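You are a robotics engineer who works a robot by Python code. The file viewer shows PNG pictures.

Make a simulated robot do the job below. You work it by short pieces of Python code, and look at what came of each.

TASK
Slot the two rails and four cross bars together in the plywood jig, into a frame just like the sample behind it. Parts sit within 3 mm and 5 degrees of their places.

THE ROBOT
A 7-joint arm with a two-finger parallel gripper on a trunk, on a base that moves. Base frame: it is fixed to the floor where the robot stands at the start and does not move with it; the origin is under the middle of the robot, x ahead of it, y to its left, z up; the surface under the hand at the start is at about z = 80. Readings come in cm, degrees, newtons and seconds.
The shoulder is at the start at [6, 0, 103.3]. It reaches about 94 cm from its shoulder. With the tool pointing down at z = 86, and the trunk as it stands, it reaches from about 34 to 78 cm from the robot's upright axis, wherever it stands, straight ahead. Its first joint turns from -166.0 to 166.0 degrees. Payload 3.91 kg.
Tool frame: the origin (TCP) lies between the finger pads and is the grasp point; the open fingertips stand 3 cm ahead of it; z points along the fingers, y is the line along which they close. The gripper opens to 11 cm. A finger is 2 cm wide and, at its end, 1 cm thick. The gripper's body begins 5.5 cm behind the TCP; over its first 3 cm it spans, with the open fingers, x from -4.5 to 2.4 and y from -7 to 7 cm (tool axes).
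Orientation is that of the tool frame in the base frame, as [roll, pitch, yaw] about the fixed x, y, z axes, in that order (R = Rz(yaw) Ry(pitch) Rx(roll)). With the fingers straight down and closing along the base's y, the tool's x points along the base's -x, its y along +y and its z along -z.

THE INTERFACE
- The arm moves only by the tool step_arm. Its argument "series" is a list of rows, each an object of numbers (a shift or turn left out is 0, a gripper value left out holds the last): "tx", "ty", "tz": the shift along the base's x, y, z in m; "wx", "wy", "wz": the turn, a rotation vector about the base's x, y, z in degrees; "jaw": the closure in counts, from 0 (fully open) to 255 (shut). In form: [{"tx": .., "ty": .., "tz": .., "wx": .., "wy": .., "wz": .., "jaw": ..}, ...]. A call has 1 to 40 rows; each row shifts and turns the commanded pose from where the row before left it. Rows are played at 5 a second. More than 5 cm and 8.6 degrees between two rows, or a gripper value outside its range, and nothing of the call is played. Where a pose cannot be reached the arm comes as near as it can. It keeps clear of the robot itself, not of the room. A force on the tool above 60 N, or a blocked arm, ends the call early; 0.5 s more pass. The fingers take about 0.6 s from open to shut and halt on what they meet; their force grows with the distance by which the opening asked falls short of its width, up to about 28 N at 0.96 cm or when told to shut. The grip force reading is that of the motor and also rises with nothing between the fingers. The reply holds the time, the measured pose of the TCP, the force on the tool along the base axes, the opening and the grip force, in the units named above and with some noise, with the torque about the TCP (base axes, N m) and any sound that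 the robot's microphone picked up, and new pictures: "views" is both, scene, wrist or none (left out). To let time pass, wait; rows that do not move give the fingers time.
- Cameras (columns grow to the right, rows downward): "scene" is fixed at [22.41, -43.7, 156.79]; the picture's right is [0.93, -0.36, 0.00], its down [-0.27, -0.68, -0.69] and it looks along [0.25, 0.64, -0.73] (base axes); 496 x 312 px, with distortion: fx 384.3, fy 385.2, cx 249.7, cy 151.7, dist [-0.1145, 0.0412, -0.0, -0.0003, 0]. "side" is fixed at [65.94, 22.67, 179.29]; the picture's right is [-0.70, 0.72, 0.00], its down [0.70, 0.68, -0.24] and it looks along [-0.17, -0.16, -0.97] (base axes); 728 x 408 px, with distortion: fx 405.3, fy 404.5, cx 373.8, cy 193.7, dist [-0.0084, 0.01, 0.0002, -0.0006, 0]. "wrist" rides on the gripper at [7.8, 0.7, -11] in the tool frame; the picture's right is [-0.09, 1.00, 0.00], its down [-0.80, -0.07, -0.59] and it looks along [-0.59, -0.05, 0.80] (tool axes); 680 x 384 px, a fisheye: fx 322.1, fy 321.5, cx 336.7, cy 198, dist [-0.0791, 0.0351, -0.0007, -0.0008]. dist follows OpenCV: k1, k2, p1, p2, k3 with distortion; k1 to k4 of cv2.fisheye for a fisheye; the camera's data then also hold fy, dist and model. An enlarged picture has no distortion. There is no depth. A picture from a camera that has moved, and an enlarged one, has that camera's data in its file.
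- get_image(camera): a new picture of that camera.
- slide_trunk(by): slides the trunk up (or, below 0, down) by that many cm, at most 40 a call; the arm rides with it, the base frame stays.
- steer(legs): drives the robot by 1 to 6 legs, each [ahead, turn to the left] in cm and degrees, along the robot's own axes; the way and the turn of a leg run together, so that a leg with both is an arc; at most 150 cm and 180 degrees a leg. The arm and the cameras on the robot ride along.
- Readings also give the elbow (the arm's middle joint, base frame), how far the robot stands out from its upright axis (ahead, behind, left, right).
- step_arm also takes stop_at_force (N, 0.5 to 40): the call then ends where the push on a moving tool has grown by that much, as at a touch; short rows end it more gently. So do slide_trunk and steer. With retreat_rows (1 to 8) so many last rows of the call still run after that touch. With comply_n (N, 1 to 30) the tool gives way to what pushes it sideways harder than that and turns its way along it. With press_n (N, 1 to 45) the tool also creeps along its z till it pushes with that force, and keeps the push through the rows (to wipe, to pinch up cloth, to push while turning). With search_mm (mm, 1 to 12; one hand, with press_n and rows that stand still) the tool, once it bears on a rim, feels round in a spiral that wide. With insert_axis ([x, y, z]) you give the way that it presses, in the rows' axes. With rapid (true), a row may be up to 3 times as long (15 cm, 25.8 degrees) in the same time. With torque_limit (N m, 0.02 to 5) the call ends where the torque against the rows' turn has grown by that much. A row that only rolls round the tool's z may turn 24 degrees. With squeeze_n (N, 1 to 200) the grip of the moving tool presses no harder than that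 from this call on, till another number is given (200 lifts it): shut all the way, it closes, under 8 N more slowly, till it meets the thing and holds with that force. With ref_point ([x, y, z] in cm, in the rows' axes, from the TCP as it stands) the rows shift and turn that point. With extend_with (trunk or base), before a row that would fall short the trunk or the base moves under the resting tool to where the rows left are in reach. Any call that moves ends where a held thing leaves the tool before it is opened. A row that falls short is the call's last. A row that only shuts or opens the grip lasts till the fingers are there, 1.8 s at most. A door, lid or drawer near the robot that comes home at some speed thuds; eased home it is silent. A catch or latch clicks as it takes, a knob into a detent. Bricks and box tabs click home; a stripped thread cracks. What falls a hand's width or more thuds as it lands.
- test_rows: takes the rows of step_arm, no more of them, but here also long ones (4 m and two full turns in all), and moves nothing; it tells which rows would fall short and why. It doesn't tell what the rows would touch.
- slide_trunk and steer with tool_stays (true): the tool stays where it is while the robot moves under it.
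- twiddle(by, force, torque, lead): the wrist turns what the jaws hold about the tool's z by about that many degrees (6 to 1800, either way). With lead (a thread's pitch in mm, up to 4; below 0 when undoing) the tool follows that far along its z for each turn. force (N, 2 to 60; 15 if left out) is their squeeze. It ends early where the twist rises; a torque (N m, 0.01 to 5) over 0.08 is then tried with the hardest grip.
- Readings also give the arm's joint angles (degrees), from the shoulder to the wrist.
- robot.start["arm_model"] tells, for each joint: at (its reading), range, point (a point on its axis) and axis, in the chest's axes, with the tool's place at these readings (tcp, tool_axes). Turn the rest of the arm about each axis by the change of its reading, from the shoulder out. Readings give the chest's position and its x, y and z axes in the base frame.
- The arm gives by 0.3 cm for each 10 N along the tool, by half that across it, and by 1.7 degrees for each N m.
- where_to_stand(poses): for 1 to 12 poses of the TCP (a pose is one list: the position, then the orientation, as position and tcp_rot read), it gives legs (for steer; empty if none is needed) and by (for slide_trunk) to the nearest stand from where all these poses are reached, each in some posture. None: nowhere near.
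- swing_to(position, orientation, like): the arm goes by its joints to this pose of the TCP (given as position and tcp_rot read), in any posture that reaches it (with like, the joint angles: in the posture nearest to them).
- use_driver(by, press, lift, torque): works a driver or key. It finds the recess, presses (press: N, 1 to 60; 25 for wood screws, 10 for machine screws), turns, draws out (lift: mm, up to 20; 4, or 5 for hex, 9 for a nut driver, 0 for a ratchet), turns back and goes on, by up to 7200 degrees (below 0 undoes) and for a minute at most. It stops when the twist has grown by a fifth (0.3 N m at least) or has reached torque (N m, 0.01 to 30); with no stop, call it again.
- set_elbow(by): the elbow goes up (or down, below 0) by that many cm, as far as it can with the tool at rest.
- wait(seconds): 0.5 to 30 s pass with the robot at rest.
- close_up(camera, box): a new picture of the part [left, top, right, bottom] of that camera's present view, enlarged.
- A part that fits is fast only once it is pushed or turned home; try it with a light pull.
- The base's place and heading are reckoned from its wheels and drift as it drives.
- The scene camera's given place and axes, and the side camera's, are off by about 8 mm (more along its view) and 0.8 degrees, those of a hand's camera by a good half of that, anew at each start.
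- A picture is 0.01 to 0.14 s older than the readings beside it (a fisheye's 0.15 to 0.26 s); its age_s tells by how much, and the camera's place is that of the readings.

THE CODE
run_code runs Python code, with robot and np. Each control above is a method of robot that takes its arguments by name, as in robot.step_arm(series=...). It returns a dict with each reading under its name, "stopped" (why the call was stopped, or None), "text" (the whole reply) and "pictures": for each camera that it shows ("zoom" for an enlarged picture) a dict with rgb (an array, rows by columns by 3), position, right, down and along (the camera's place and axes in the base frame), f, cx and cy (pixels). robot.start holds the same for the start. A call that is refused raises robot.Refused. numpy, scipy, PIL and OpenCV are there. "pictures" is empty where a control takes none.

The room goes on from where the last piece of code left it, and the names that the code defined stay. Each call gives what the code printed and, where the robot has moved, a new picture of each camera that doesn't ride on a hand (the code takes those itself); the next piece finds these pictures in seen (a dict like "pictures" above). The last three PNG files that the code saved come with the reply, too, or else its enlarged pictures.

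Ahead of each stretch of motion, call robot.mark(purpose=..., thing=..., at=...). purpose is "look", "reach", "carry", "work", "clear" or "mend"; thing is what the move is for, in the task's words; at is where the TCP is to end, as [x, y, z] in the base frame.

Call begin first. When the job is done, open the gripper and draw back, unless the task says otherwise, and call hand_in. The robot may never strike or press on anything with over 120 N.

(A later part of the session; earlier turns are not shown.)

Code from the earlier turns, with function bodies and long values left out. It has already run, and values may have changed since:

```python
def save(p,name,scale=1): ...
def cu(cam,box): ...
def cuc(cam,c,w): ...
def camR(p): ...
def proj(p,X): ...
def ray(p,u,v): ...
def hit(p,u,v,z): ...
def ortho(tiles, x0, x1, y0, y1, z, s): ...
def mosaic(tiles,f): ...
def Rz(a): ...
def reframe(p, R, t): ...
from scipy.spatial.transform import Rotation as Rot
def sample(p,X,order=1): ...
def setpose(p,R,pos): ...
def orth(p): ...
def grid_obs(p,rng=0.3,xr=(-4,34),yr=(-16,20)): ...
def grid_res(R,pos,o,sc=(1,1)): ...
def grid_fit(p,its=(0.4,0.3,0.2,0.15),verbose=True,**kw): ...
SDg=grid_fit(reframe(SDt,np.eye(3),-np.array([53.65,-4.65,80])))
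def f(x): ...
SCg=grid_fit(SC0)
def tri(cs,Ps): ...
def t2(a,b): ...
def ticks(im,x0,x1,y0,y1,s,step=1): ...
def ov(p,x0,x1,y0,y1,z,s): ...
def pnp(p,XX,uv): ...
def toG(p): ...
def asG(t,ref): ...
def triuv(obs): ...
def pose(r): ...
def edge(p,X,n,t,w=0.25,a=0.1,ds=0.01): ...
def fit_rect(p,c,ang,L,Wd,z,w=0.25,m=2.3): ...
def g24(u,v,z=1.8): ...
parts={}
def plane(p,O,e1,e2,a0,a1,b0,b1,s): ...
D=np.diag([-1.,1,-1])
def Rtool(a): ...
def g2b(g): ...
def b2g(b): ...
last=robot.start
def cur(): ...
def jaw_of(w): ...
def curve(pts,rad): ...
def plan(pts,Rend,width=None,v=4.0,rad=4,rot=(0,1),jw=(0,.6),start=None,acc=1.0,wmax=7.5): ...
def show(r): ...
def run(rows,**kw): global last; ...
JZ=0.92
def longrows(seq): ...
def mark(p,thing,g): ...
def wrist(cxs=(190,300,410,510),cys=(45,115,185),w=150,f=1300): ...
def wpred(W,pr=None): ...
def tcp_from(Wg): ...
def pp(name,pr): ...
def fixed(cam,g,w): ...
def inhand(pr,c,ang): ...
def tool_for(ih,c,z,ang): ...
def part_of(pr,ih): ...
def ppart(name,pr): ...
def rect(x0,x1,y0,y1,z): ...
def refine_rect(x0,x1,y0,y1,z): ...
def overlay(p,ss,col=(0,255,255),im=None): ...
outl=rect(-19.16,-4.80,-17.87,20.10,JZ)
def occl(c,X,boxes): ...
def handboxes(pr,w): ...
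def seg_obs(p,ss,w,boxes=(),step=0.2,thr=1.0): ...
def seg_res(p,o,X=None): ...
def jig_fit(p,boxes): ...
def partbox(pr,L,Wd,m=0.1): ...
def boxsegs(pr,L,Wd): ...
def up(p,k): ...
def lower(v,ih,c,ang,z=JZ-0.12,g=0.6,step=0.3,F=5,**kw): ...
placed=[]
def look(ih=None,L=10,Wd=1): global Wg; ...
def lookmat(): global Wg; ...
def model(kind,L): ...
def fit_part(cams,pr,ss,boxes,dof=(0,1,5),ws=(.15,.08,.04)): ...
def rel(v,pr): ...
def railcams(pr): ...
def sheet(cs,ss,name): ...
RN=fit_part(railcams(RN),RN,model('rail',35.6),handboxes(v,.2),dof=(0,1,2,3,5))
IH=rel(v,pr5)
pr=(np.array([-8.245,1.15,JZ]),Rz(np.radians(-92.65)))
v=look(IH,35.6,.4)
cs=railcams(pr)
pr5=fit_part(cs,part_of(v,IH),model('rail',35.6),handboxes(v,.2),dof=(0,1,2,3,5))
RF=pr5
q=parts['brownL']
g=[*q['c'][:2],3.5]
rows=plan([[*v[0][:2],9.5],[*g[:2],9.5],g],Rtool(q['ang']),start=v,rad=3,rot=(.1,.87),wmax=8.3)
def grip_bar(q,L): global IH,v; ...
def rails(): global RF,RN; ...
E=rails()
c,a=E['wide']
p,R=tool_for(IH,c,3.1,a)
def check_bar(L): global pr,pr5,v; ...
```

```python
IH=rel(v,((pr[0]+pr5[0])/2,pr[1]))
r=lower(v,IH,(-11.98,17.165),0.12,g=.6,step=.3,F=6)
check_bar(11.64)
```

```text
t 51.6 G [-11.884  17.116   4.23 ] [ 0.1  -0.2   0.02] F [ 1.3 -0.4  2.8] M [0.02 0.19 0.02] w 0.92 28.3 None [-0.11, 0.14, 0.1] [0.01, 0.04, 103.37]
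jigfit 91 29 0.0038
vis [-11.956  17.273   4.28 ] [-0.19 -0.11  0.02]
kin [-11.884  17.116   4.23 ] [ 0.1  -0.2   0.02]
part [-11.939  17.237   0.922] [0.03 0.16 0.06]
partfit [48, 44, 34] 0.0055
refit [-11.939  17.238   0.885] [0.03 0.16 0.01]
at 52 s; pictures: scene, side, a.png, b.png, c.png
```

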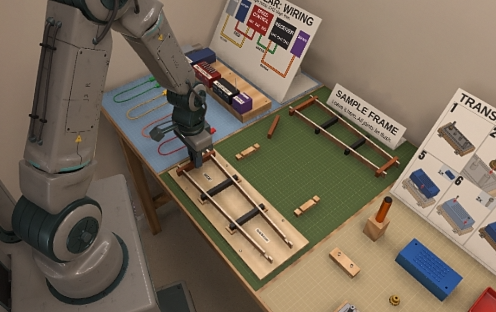

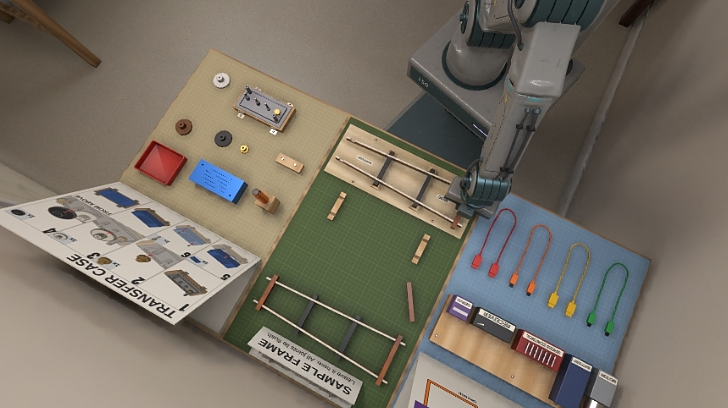

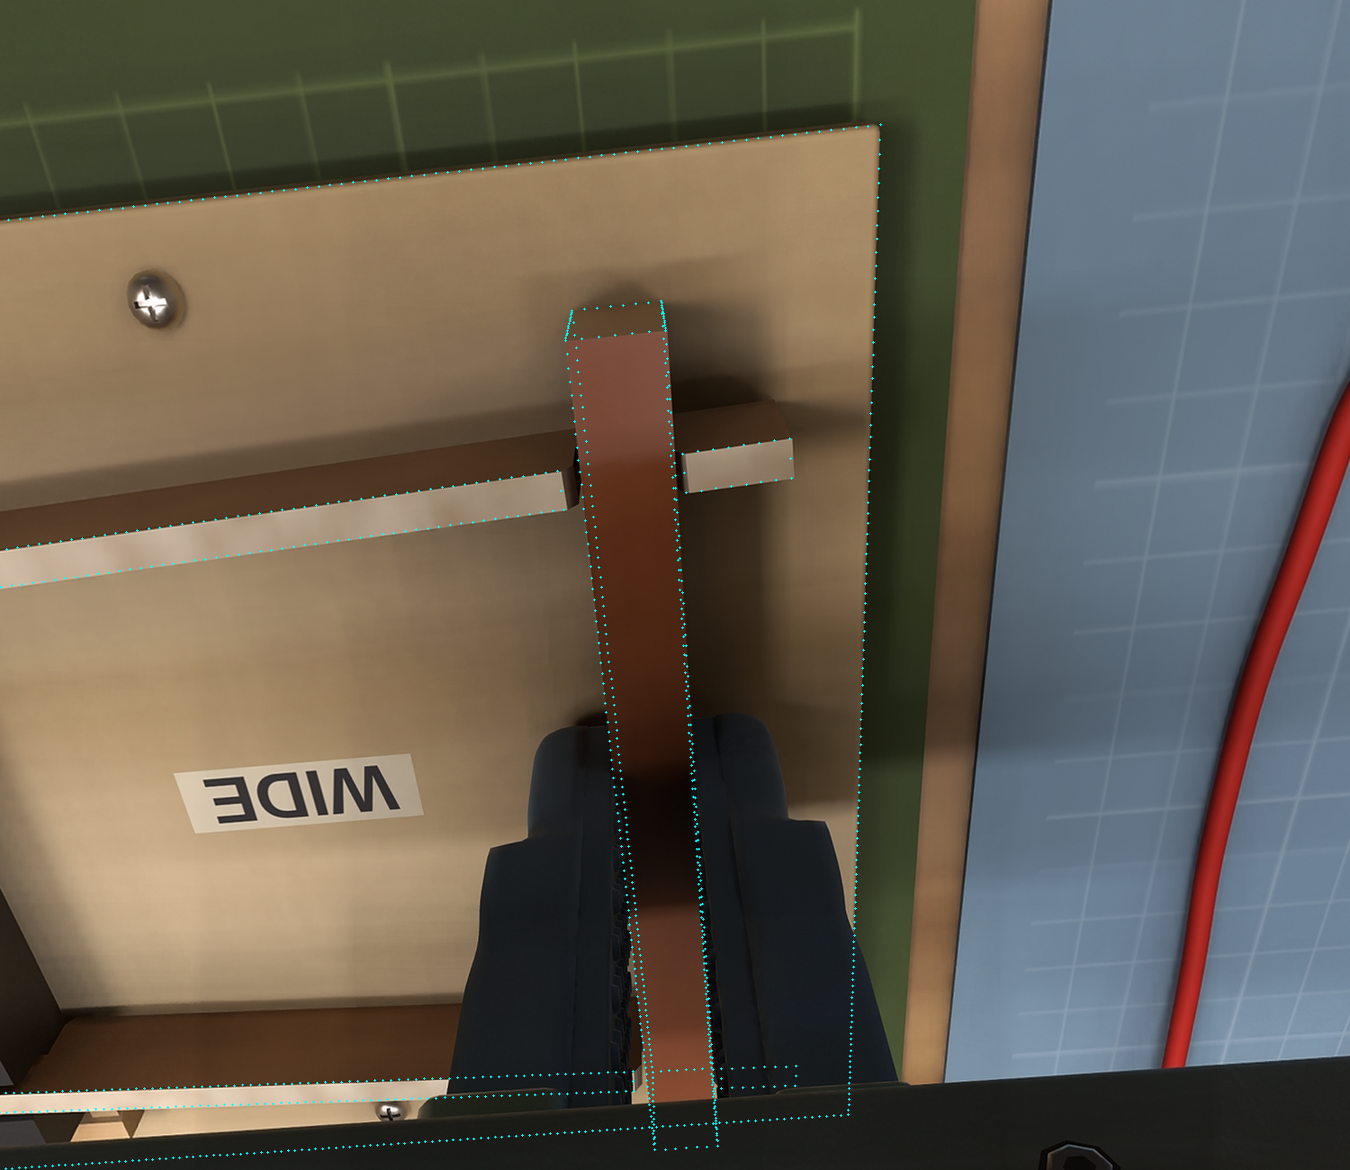

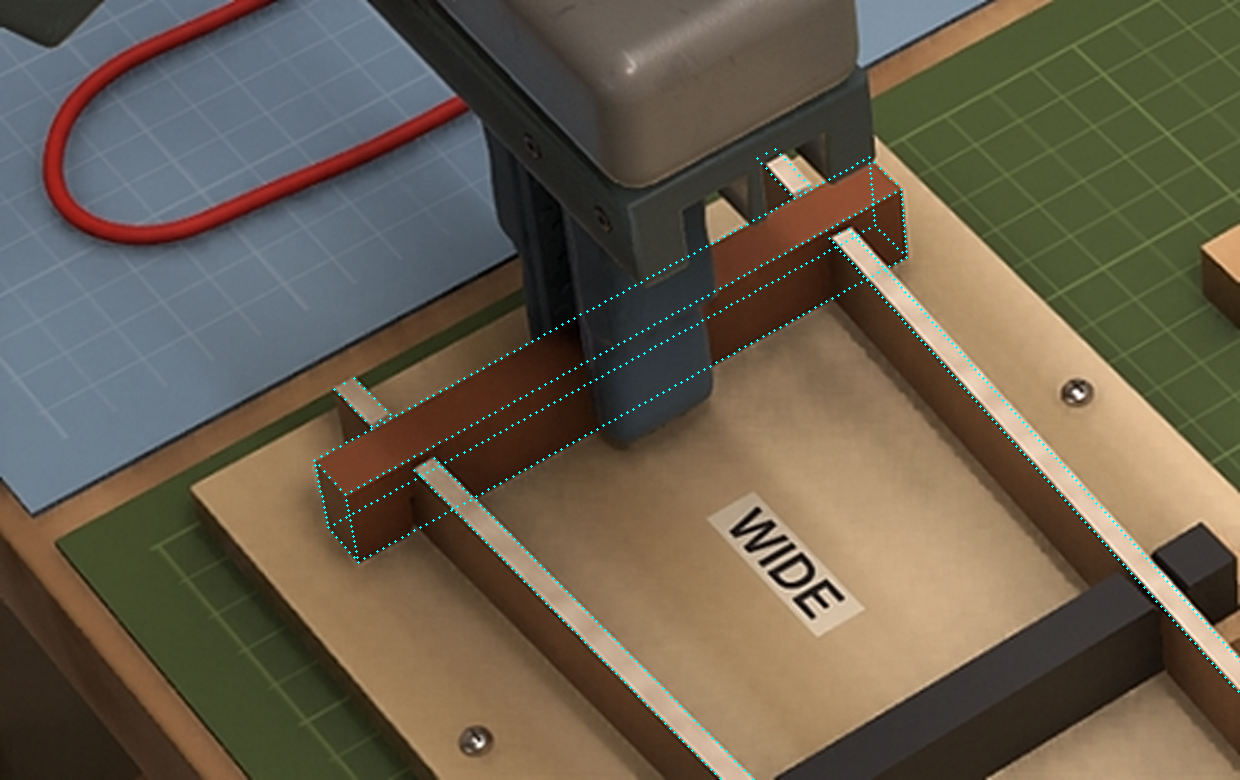

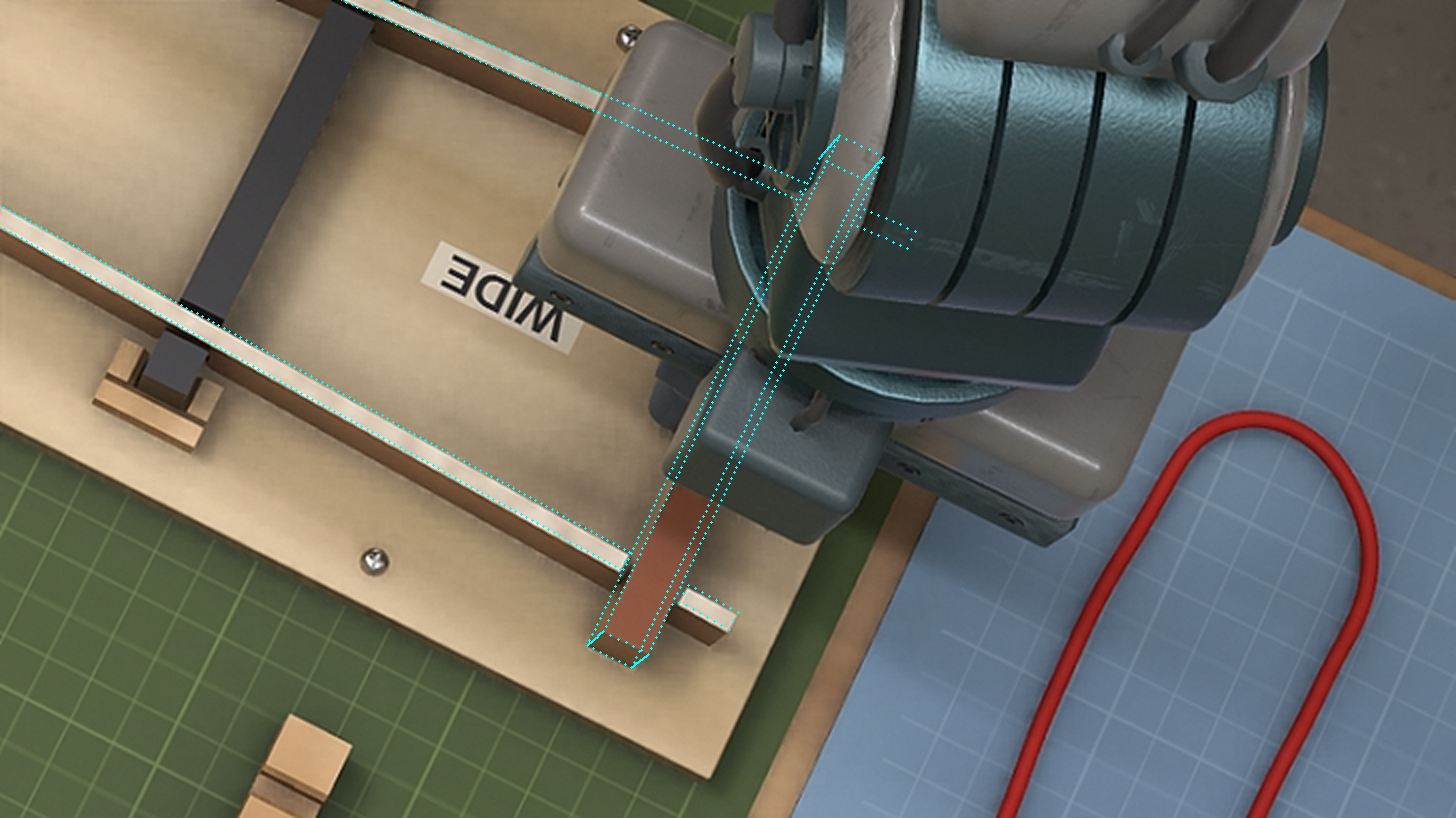

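```python
BRL=pr5; placed.append(partbox(BRL,11.64,1))
mark('clear','long brown cross bar',v[0]); run([{'jaw':jaw_of(2.8)}])
q=parts['brownS']; g=[*q['c'][:2],3.55]; mark('reach','short brown cross bar',g)
r=run(plan([[*v[0][:2],9.8],[*g[:2],9.5],g],Rtool(q['ang']),start=v,rad=3,rot=(.12,.85))+[{'tz':0.0}])
grip_bar(q,8.76); E=rails()
```

```text
t 52.2 G [-11.9    17.204   4.16 ] [ 0.1  -0.2   0.02] F [ 0.1 -0.   0. ] M [ 0.01 -0.   -0.02] w 2.78 0.1 None [-0.11, 0.14, 0.1] [0.01, 0.04, 103.37]
t 55.1 G [13.98  15.711  3.4  ] [ 0.1  -0.3  31.82] F [ 0.1 -0.1 -0.4] M [-0.01  0.   -0.01] w 2.78 0.0 None [-0.11, 0.14, 0.1] [0.02, 0.06, 103.35]
507 mad 0.0063 [ 7.13 11.73 14.96]
vis [13.929 15.74   3.611] [ 0.13 -0.2  31.8 ]
kin [13.98  15.711  3.4  ] [ 0.1  -0.3  31.82]
[-0.02379656  0.01640761  3.61074401]
t 55.7 G [13.999 15.706  3.41 ] [ 0.1  -0.3  31.82] F [ 0.9  0.2 -0.2] M [ 0.03 -0.02 -0.01] w 0.89 28.2 None [-0.11, 0.14, 0.1] [0.02, 0.05, 103.35]
514 mad 0.0065 [ 7.13 11.76 14.71]
vis [13.945 15.758  3.365] [ 0.06 -0.25 31.79]
kin [13.999 15.706  3.41 ] [ 0.1  -0.3  31.82]
partfit [38, 38] 0.0064
part [13.985 15.75   0.   ] [ 0.    0.   31.91]
(array([-0.01455157, -0.03204821,  3.36494916]), array([[-0.99998814,  0.00205775, -0.00441325],
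       [ 0.00205311,  0.99999734,  0.00105442],
       [ 0.00441541,  0.00104535, -0.99998971]]))
partfit [106, 103, 142, 93] 0.0048
RN [-15.653   1.191   0.908] [-1.100e-01 -3.000e-02 -8.752e+01]
partfit [93, 103, 143, 93] 0.0045
RF [-8.269  1.193  0.906] [ 1.800e-01 -1.000e-02 -9.259e+01]
wide (array([-11.94700115,  17.19260464]), np.float64(0.0006953500668128416)) 8.794953025764475
narrow (array([-11.97742227, -14.80799702]), np.float64(0.026911893797616233)) 5.9598413140059705
at 56 s; pictures: scene, side, a.png, b.png
```

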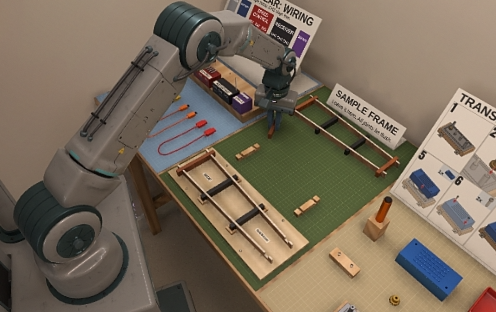

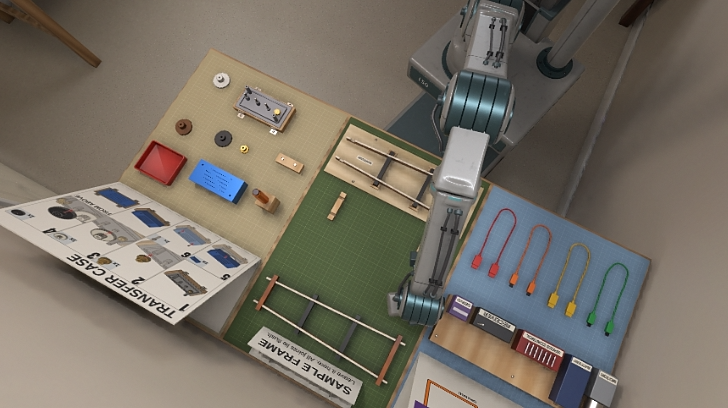

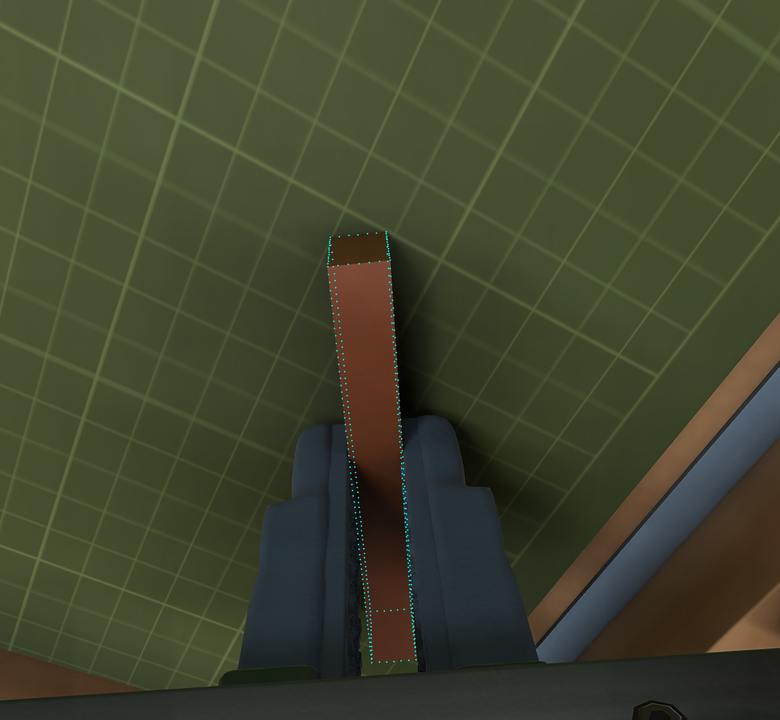

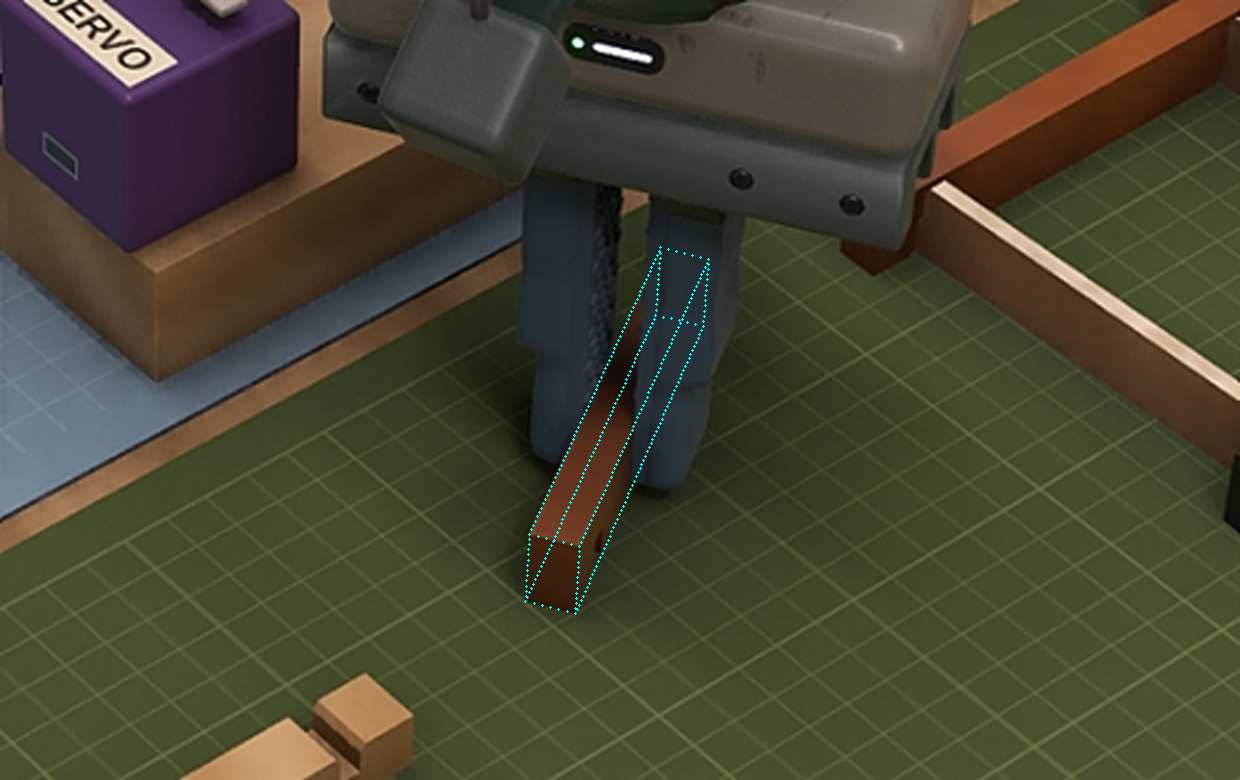

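```python
c,a=E['narrow']; p,R=tool_for(IH,c,3.1,a)
mark('carry','short brown cross bar',tool_for(IH,c,JZ,a)[0])
r=run(plan([[*v[0][:2],9.5],[*p[:2],9.5],p],R,start=v,rad=[3,2.5],rot=(.15,.9))+[{'tz':0.0}]*2)
check_bar(8.76)
```

```text
t 59.4 G [-11.956 -14.711   6.53 ] [ 0.3  -0.1  -0.08] F [ 0.  -0.3 -1.1] M [ 0.01 -0.02  0.05] w 0.89 27.7 None [-0.11, 0.14, 0.1] [0.01, 0.03, 103.35]
jigfit 128 129 0.0069
vis [-12.018 -14.678   6.498] [ 0.29  0.   -0.02]
kin [-11.956 -14.711   6.53 ] [ 0.3  -0.1  -0.08]
part [-12.004 -14.692   3.133] [0.23 0.26 0.1 ]
partfit [40, 40, 25] 0.0048
refit [-12.009 -14.701   3.134] [ 0.23  0.26 -0.04]
at 59 s; pictures: scene, side, a.png, b.png, c.png
```

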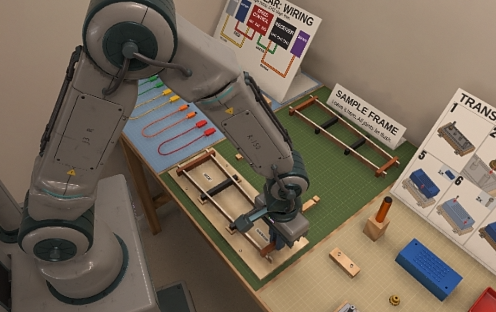

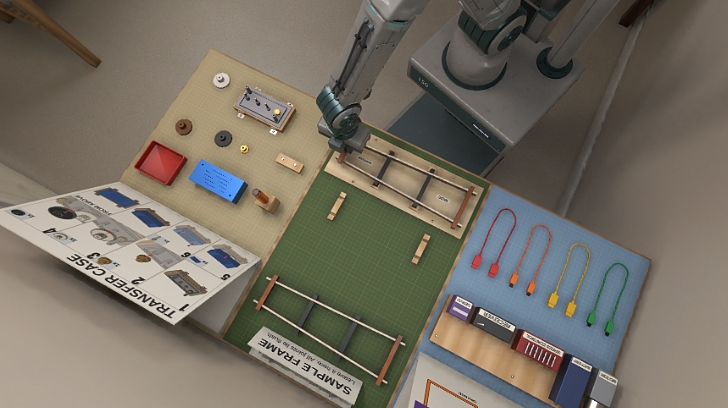

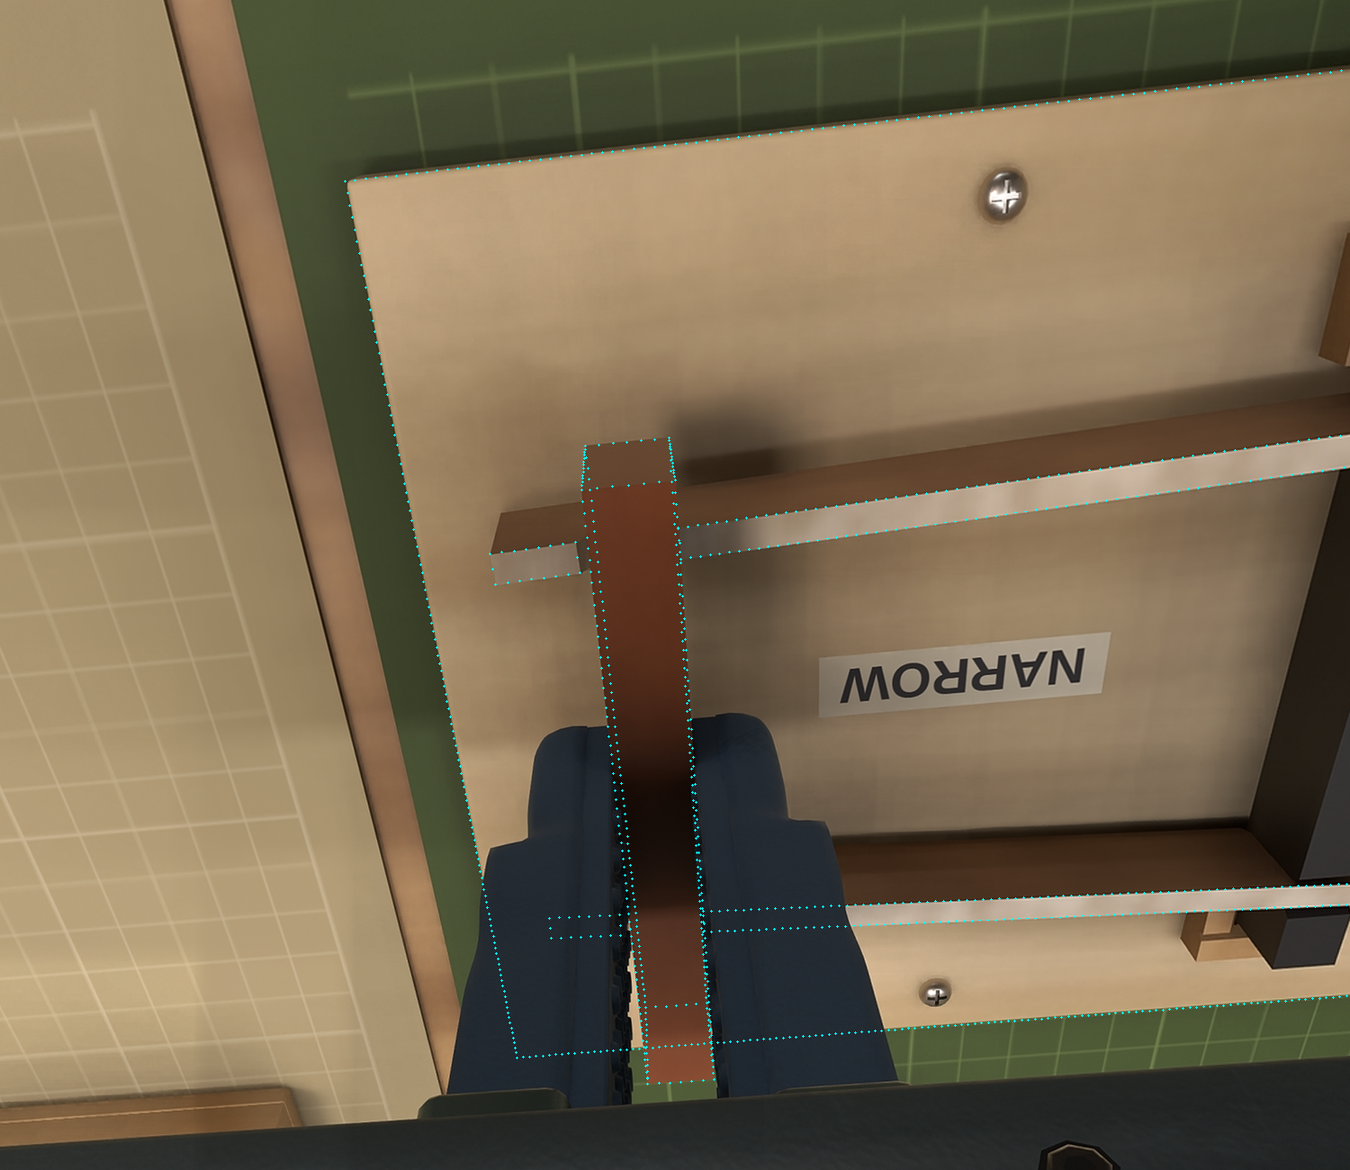

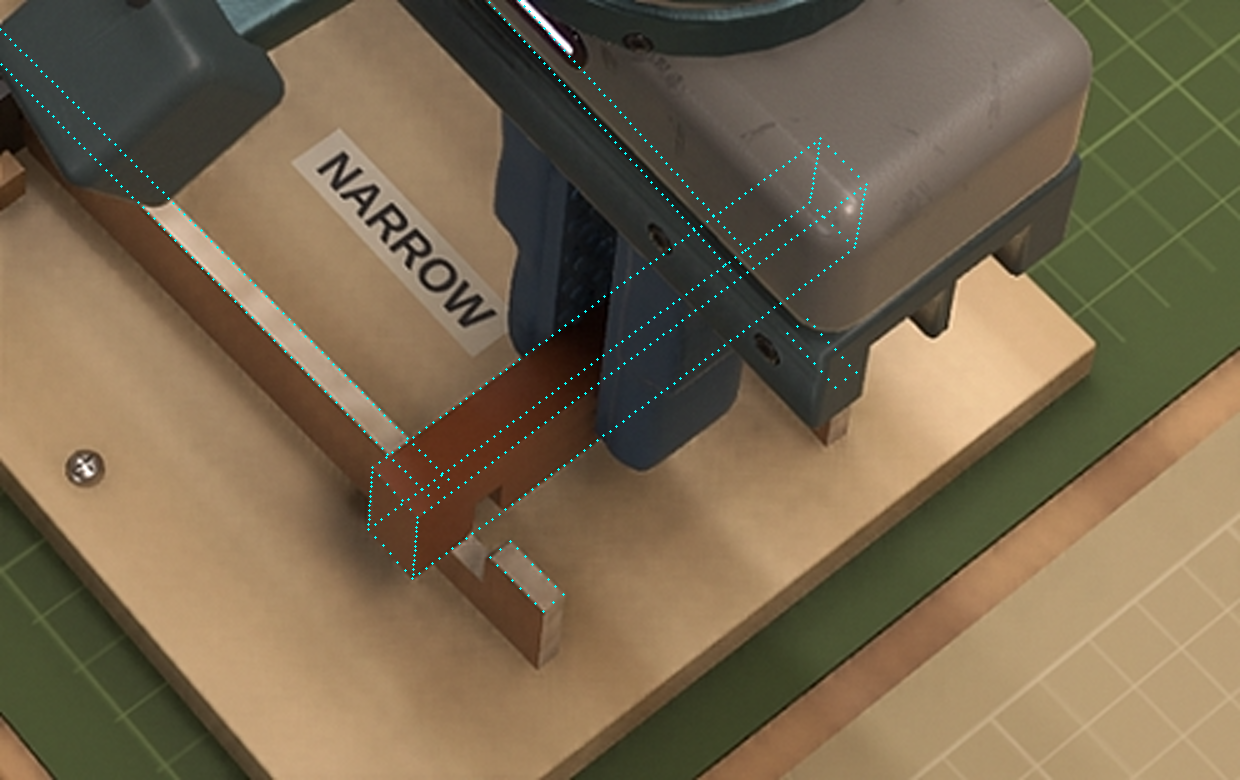

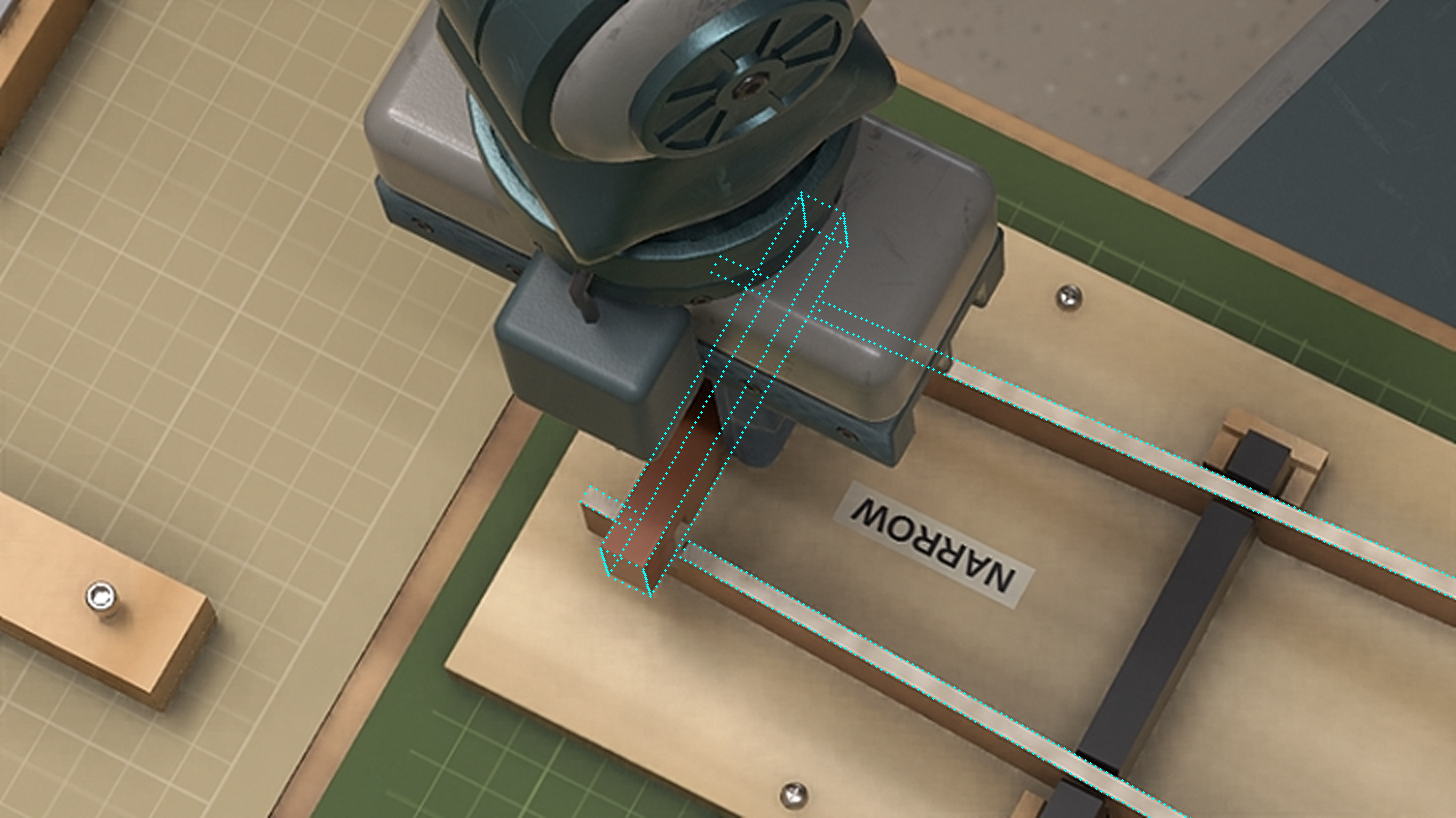

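```python
r=lower(v,IH,(-11.995,-14.795),0.05,g=.5,step=.3,F=6)
check_bar(8.76)
```

```text
t 61.9 G [-11.939 -14.831   4.31 ] [-0.1  -0.5  -0.48] F [ 0.5 -0.4 -0.1] M [-0.04 -0.01 -0.02] w 0.89 27.8 None [-0.11, 0.14, 0.1] [0.01, 0.04, 103.36]
jigfit 98 64 0.0046
vis [-11.977 -14.806   4.298] [ 0.17 -0.24 -0.53]
kin [-11.939 -14.831   4.31 ] [-0.1  -0.5  -0.48]
part [-11.949 -14.828   0.934] [ 0.11  0.01 -0.42]
partfit [38, 40, 22] 0.0055
refit [-11.982 -14.823   0.91 ] [ 0.11  0.01 -0.38]
at 62 s; pictures: scene, side, a.png, b.png, c.png
```

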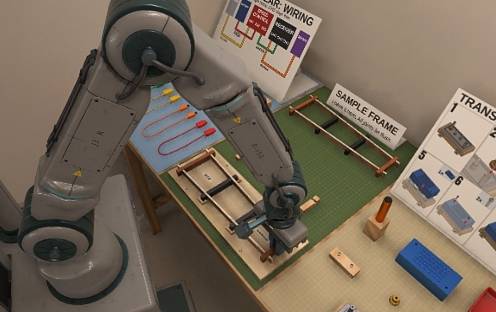

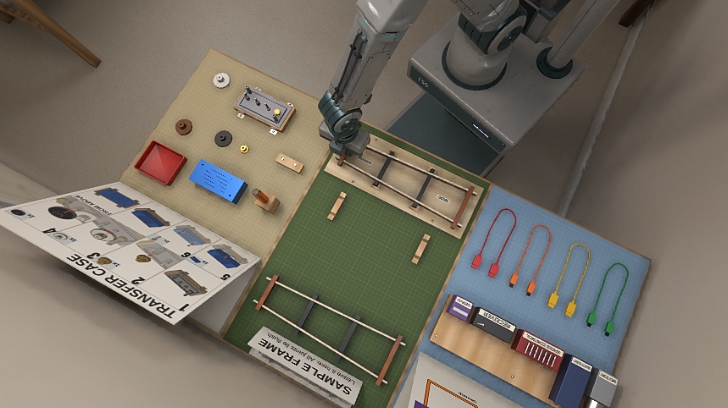

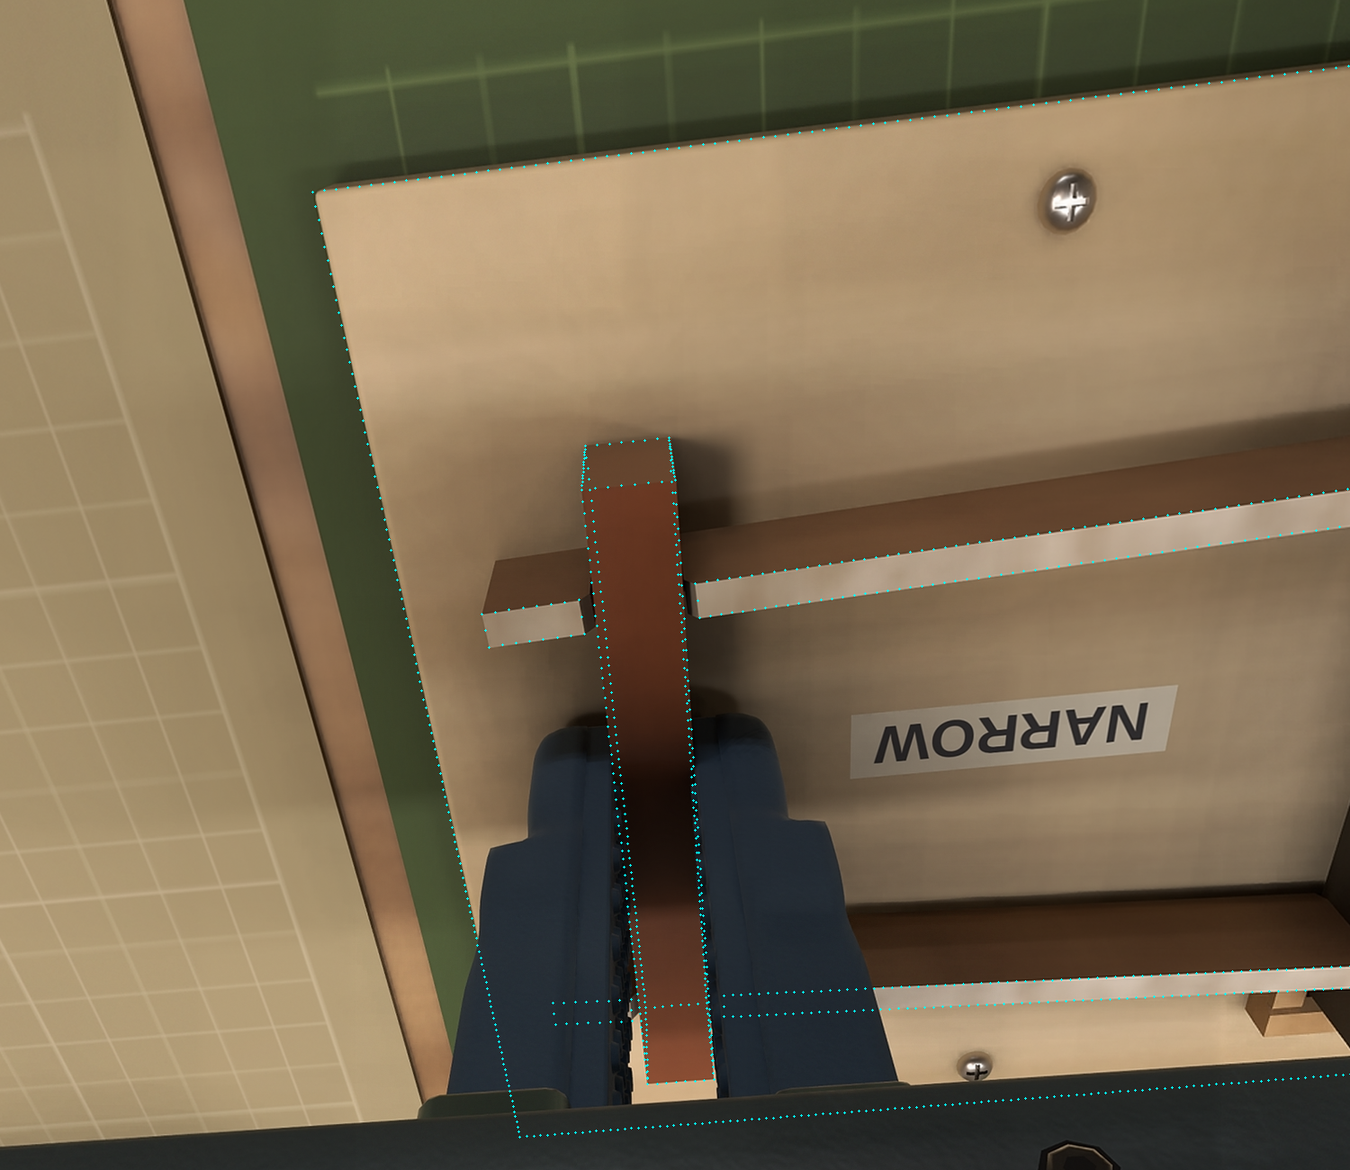

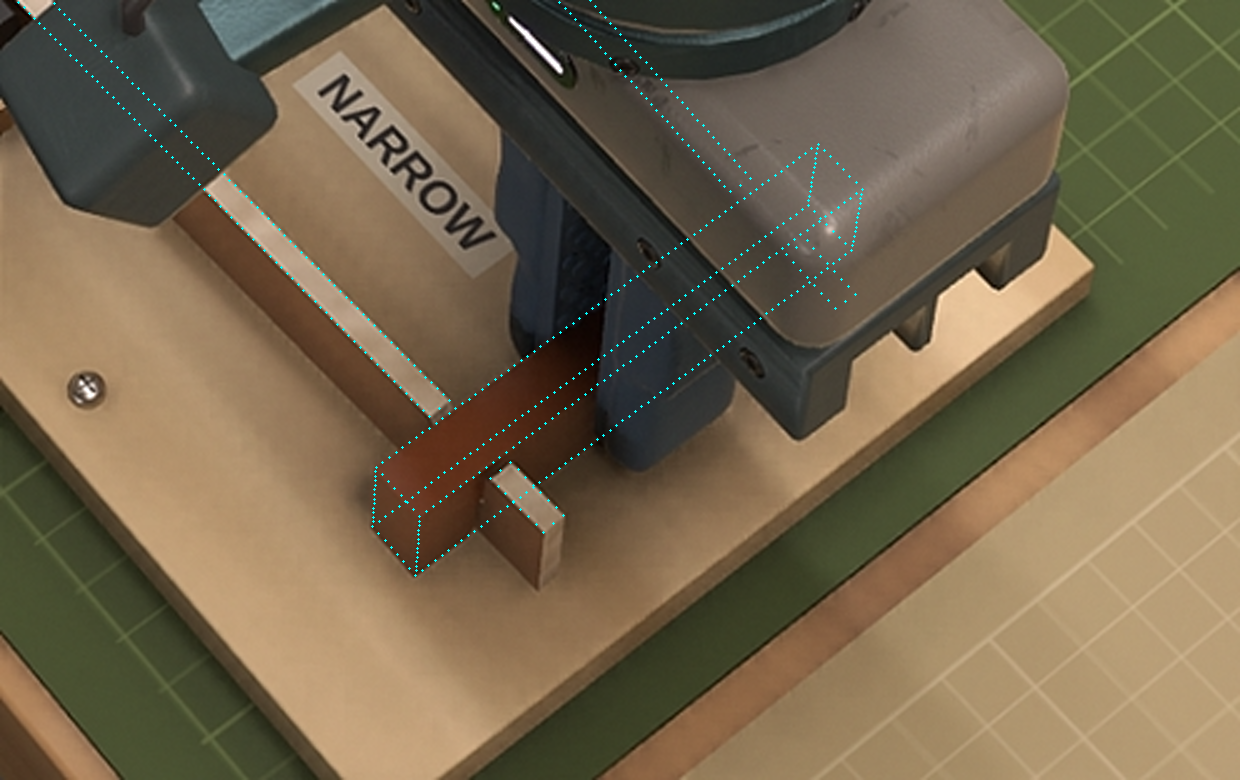

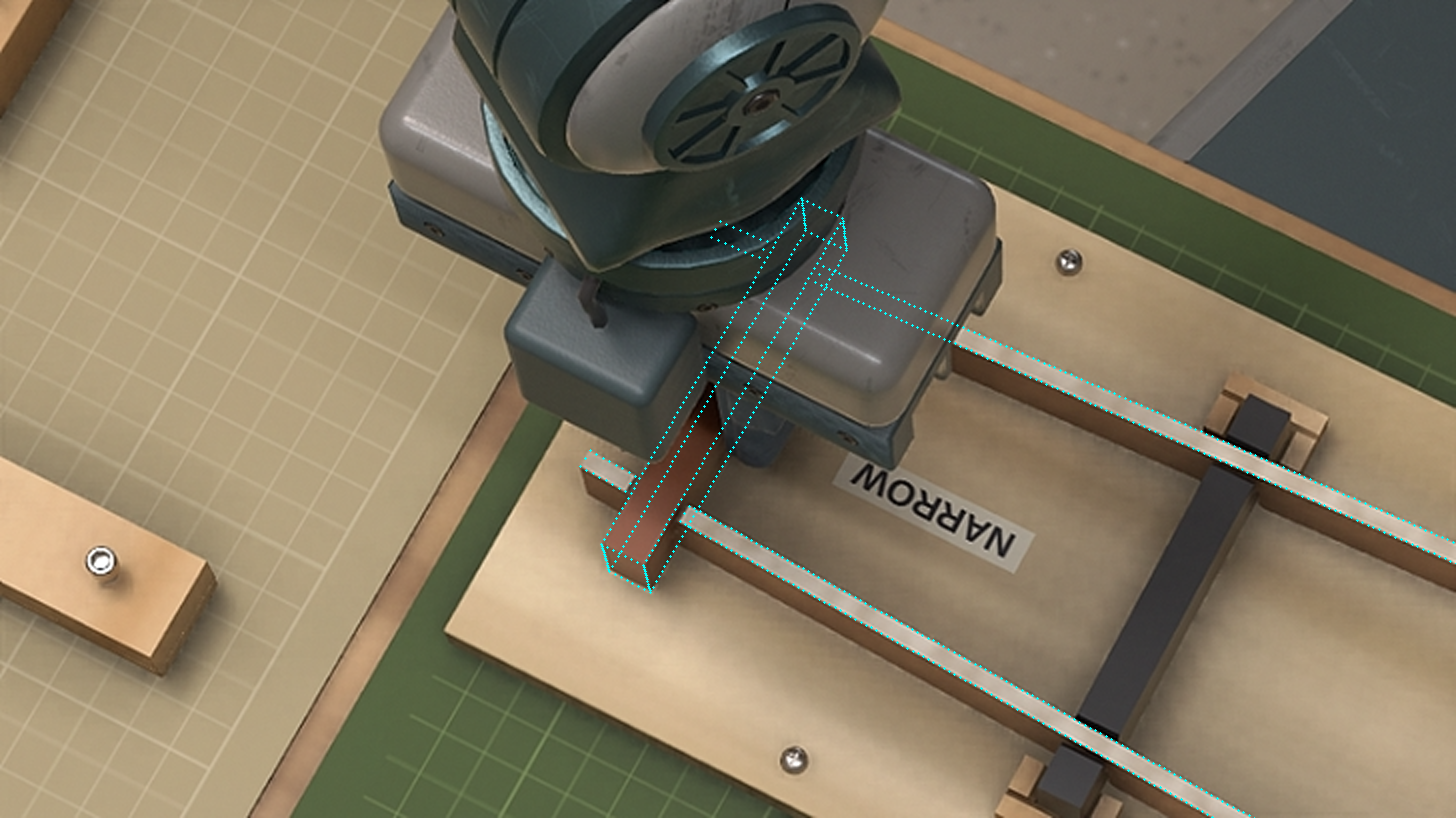

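```python
g=[v[0][0]-1,v[0][1]-1,28]; mark('clear','frame',g)
run([{'jaw':jaw_of(2.8)}])
run(plan([[*v[0][:2],12],g],v[1],11,start=v,rad=3,jw=(.2,.9))+[{'tz':0.0}])
side_t=[cuc('side',(cx,cy),122) for cy in list(range(135,375,48))+[373] for cx in range(270,500,70)]
scene_t=[cuc('scene',(cx,cy),83) for cy in range(105,290,36) for cx in range(195,430,55)]
SD2=asG(mosaic(side_t,2400),SDg); SC2=asG(mosaic(scene_t,2300),SCg)
for k,kind,s in(('blackL','black','s_bkL'),('blackS','black','s_bkS'),('railN','rail','s_rN'),('railF','rail','s_rF'),('brownL','brown','s_brL'),('brownS','brown','s_brS')):
    q=parts[s]; L=q['L']-.01; R=Rz(np.radians(q['ang'])); nom=np.array([q['c'][0]-39.5,q['c'][1],JZ]); dof=(0,1,2,3,5) if kind=='rail' else (0,1,2,4,5)
    f_=fit_part([SD2,SC2],(nom,R),model(kind,L),handboxes(cur(),11),dof=dof)
    print(k,'off mm',((f_[0]-nom)*10).round(1),'deg',np.degrees(Rot.from_matrix(f_[1]@R.T).as_rotvec()).round(2))
save(ortho([SD2],-21,36,-20,22,1.8,24),'a.png'); save(cu('scene',[155,85,420,290]),'b.png',3)
```

```text
t 62.4 G [-11.875 -14.86    4.18 ] [-0.1  -0.5  -0.58] F [-0.1  0.2  0.2] M [-0.01 -0.02  0.  ] w 2.78 0.1 None [-0.11, 0.14, 0.1] [0.02, 0.04, 103.35]
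t 64.7 G [-12.99  -15.917  27.89 ] [-0.3  -0.3  -0.68] F [ 0.4 -0.2 -0.2] M [0.01 0.02 0.  ] w 10.99 0.1 None [-0.11, 0.14, 0.1] [0.01, 0.03, 103.35]
partfit [82, 84] 0.0035
blackL off mm [ 0.1  0.4 -0.2] deg [-0.   -0.05 -0.01]
partfit [82, 79] 0.0034
blackS off mm [ 0.3  0.4 -0.2] deg [ 0.   -0.04  0.02]
partfit [228, 228] 0.0048
railN off mm [ 0.3  0.8 -0.2] deg [-0.01 -0.   -0.09]
partfit [228, 228] 0.0043
railF off mm [ 0.1  0.4 -0.2] deg [-0.01 -0.   -0.04]
partfit [114, 115] 0.0044
brownL off mm [ 0.5  0.9 -0.2] deg [ 0.   -0.03 -0.22]
partfit [94, 100] 0.0056
brownS off mm [-0.1  0.3 -0.3] deg [-0.   -0.04 -0.43]
at 65 s; pictures: scene, side, a.png, b.png
```

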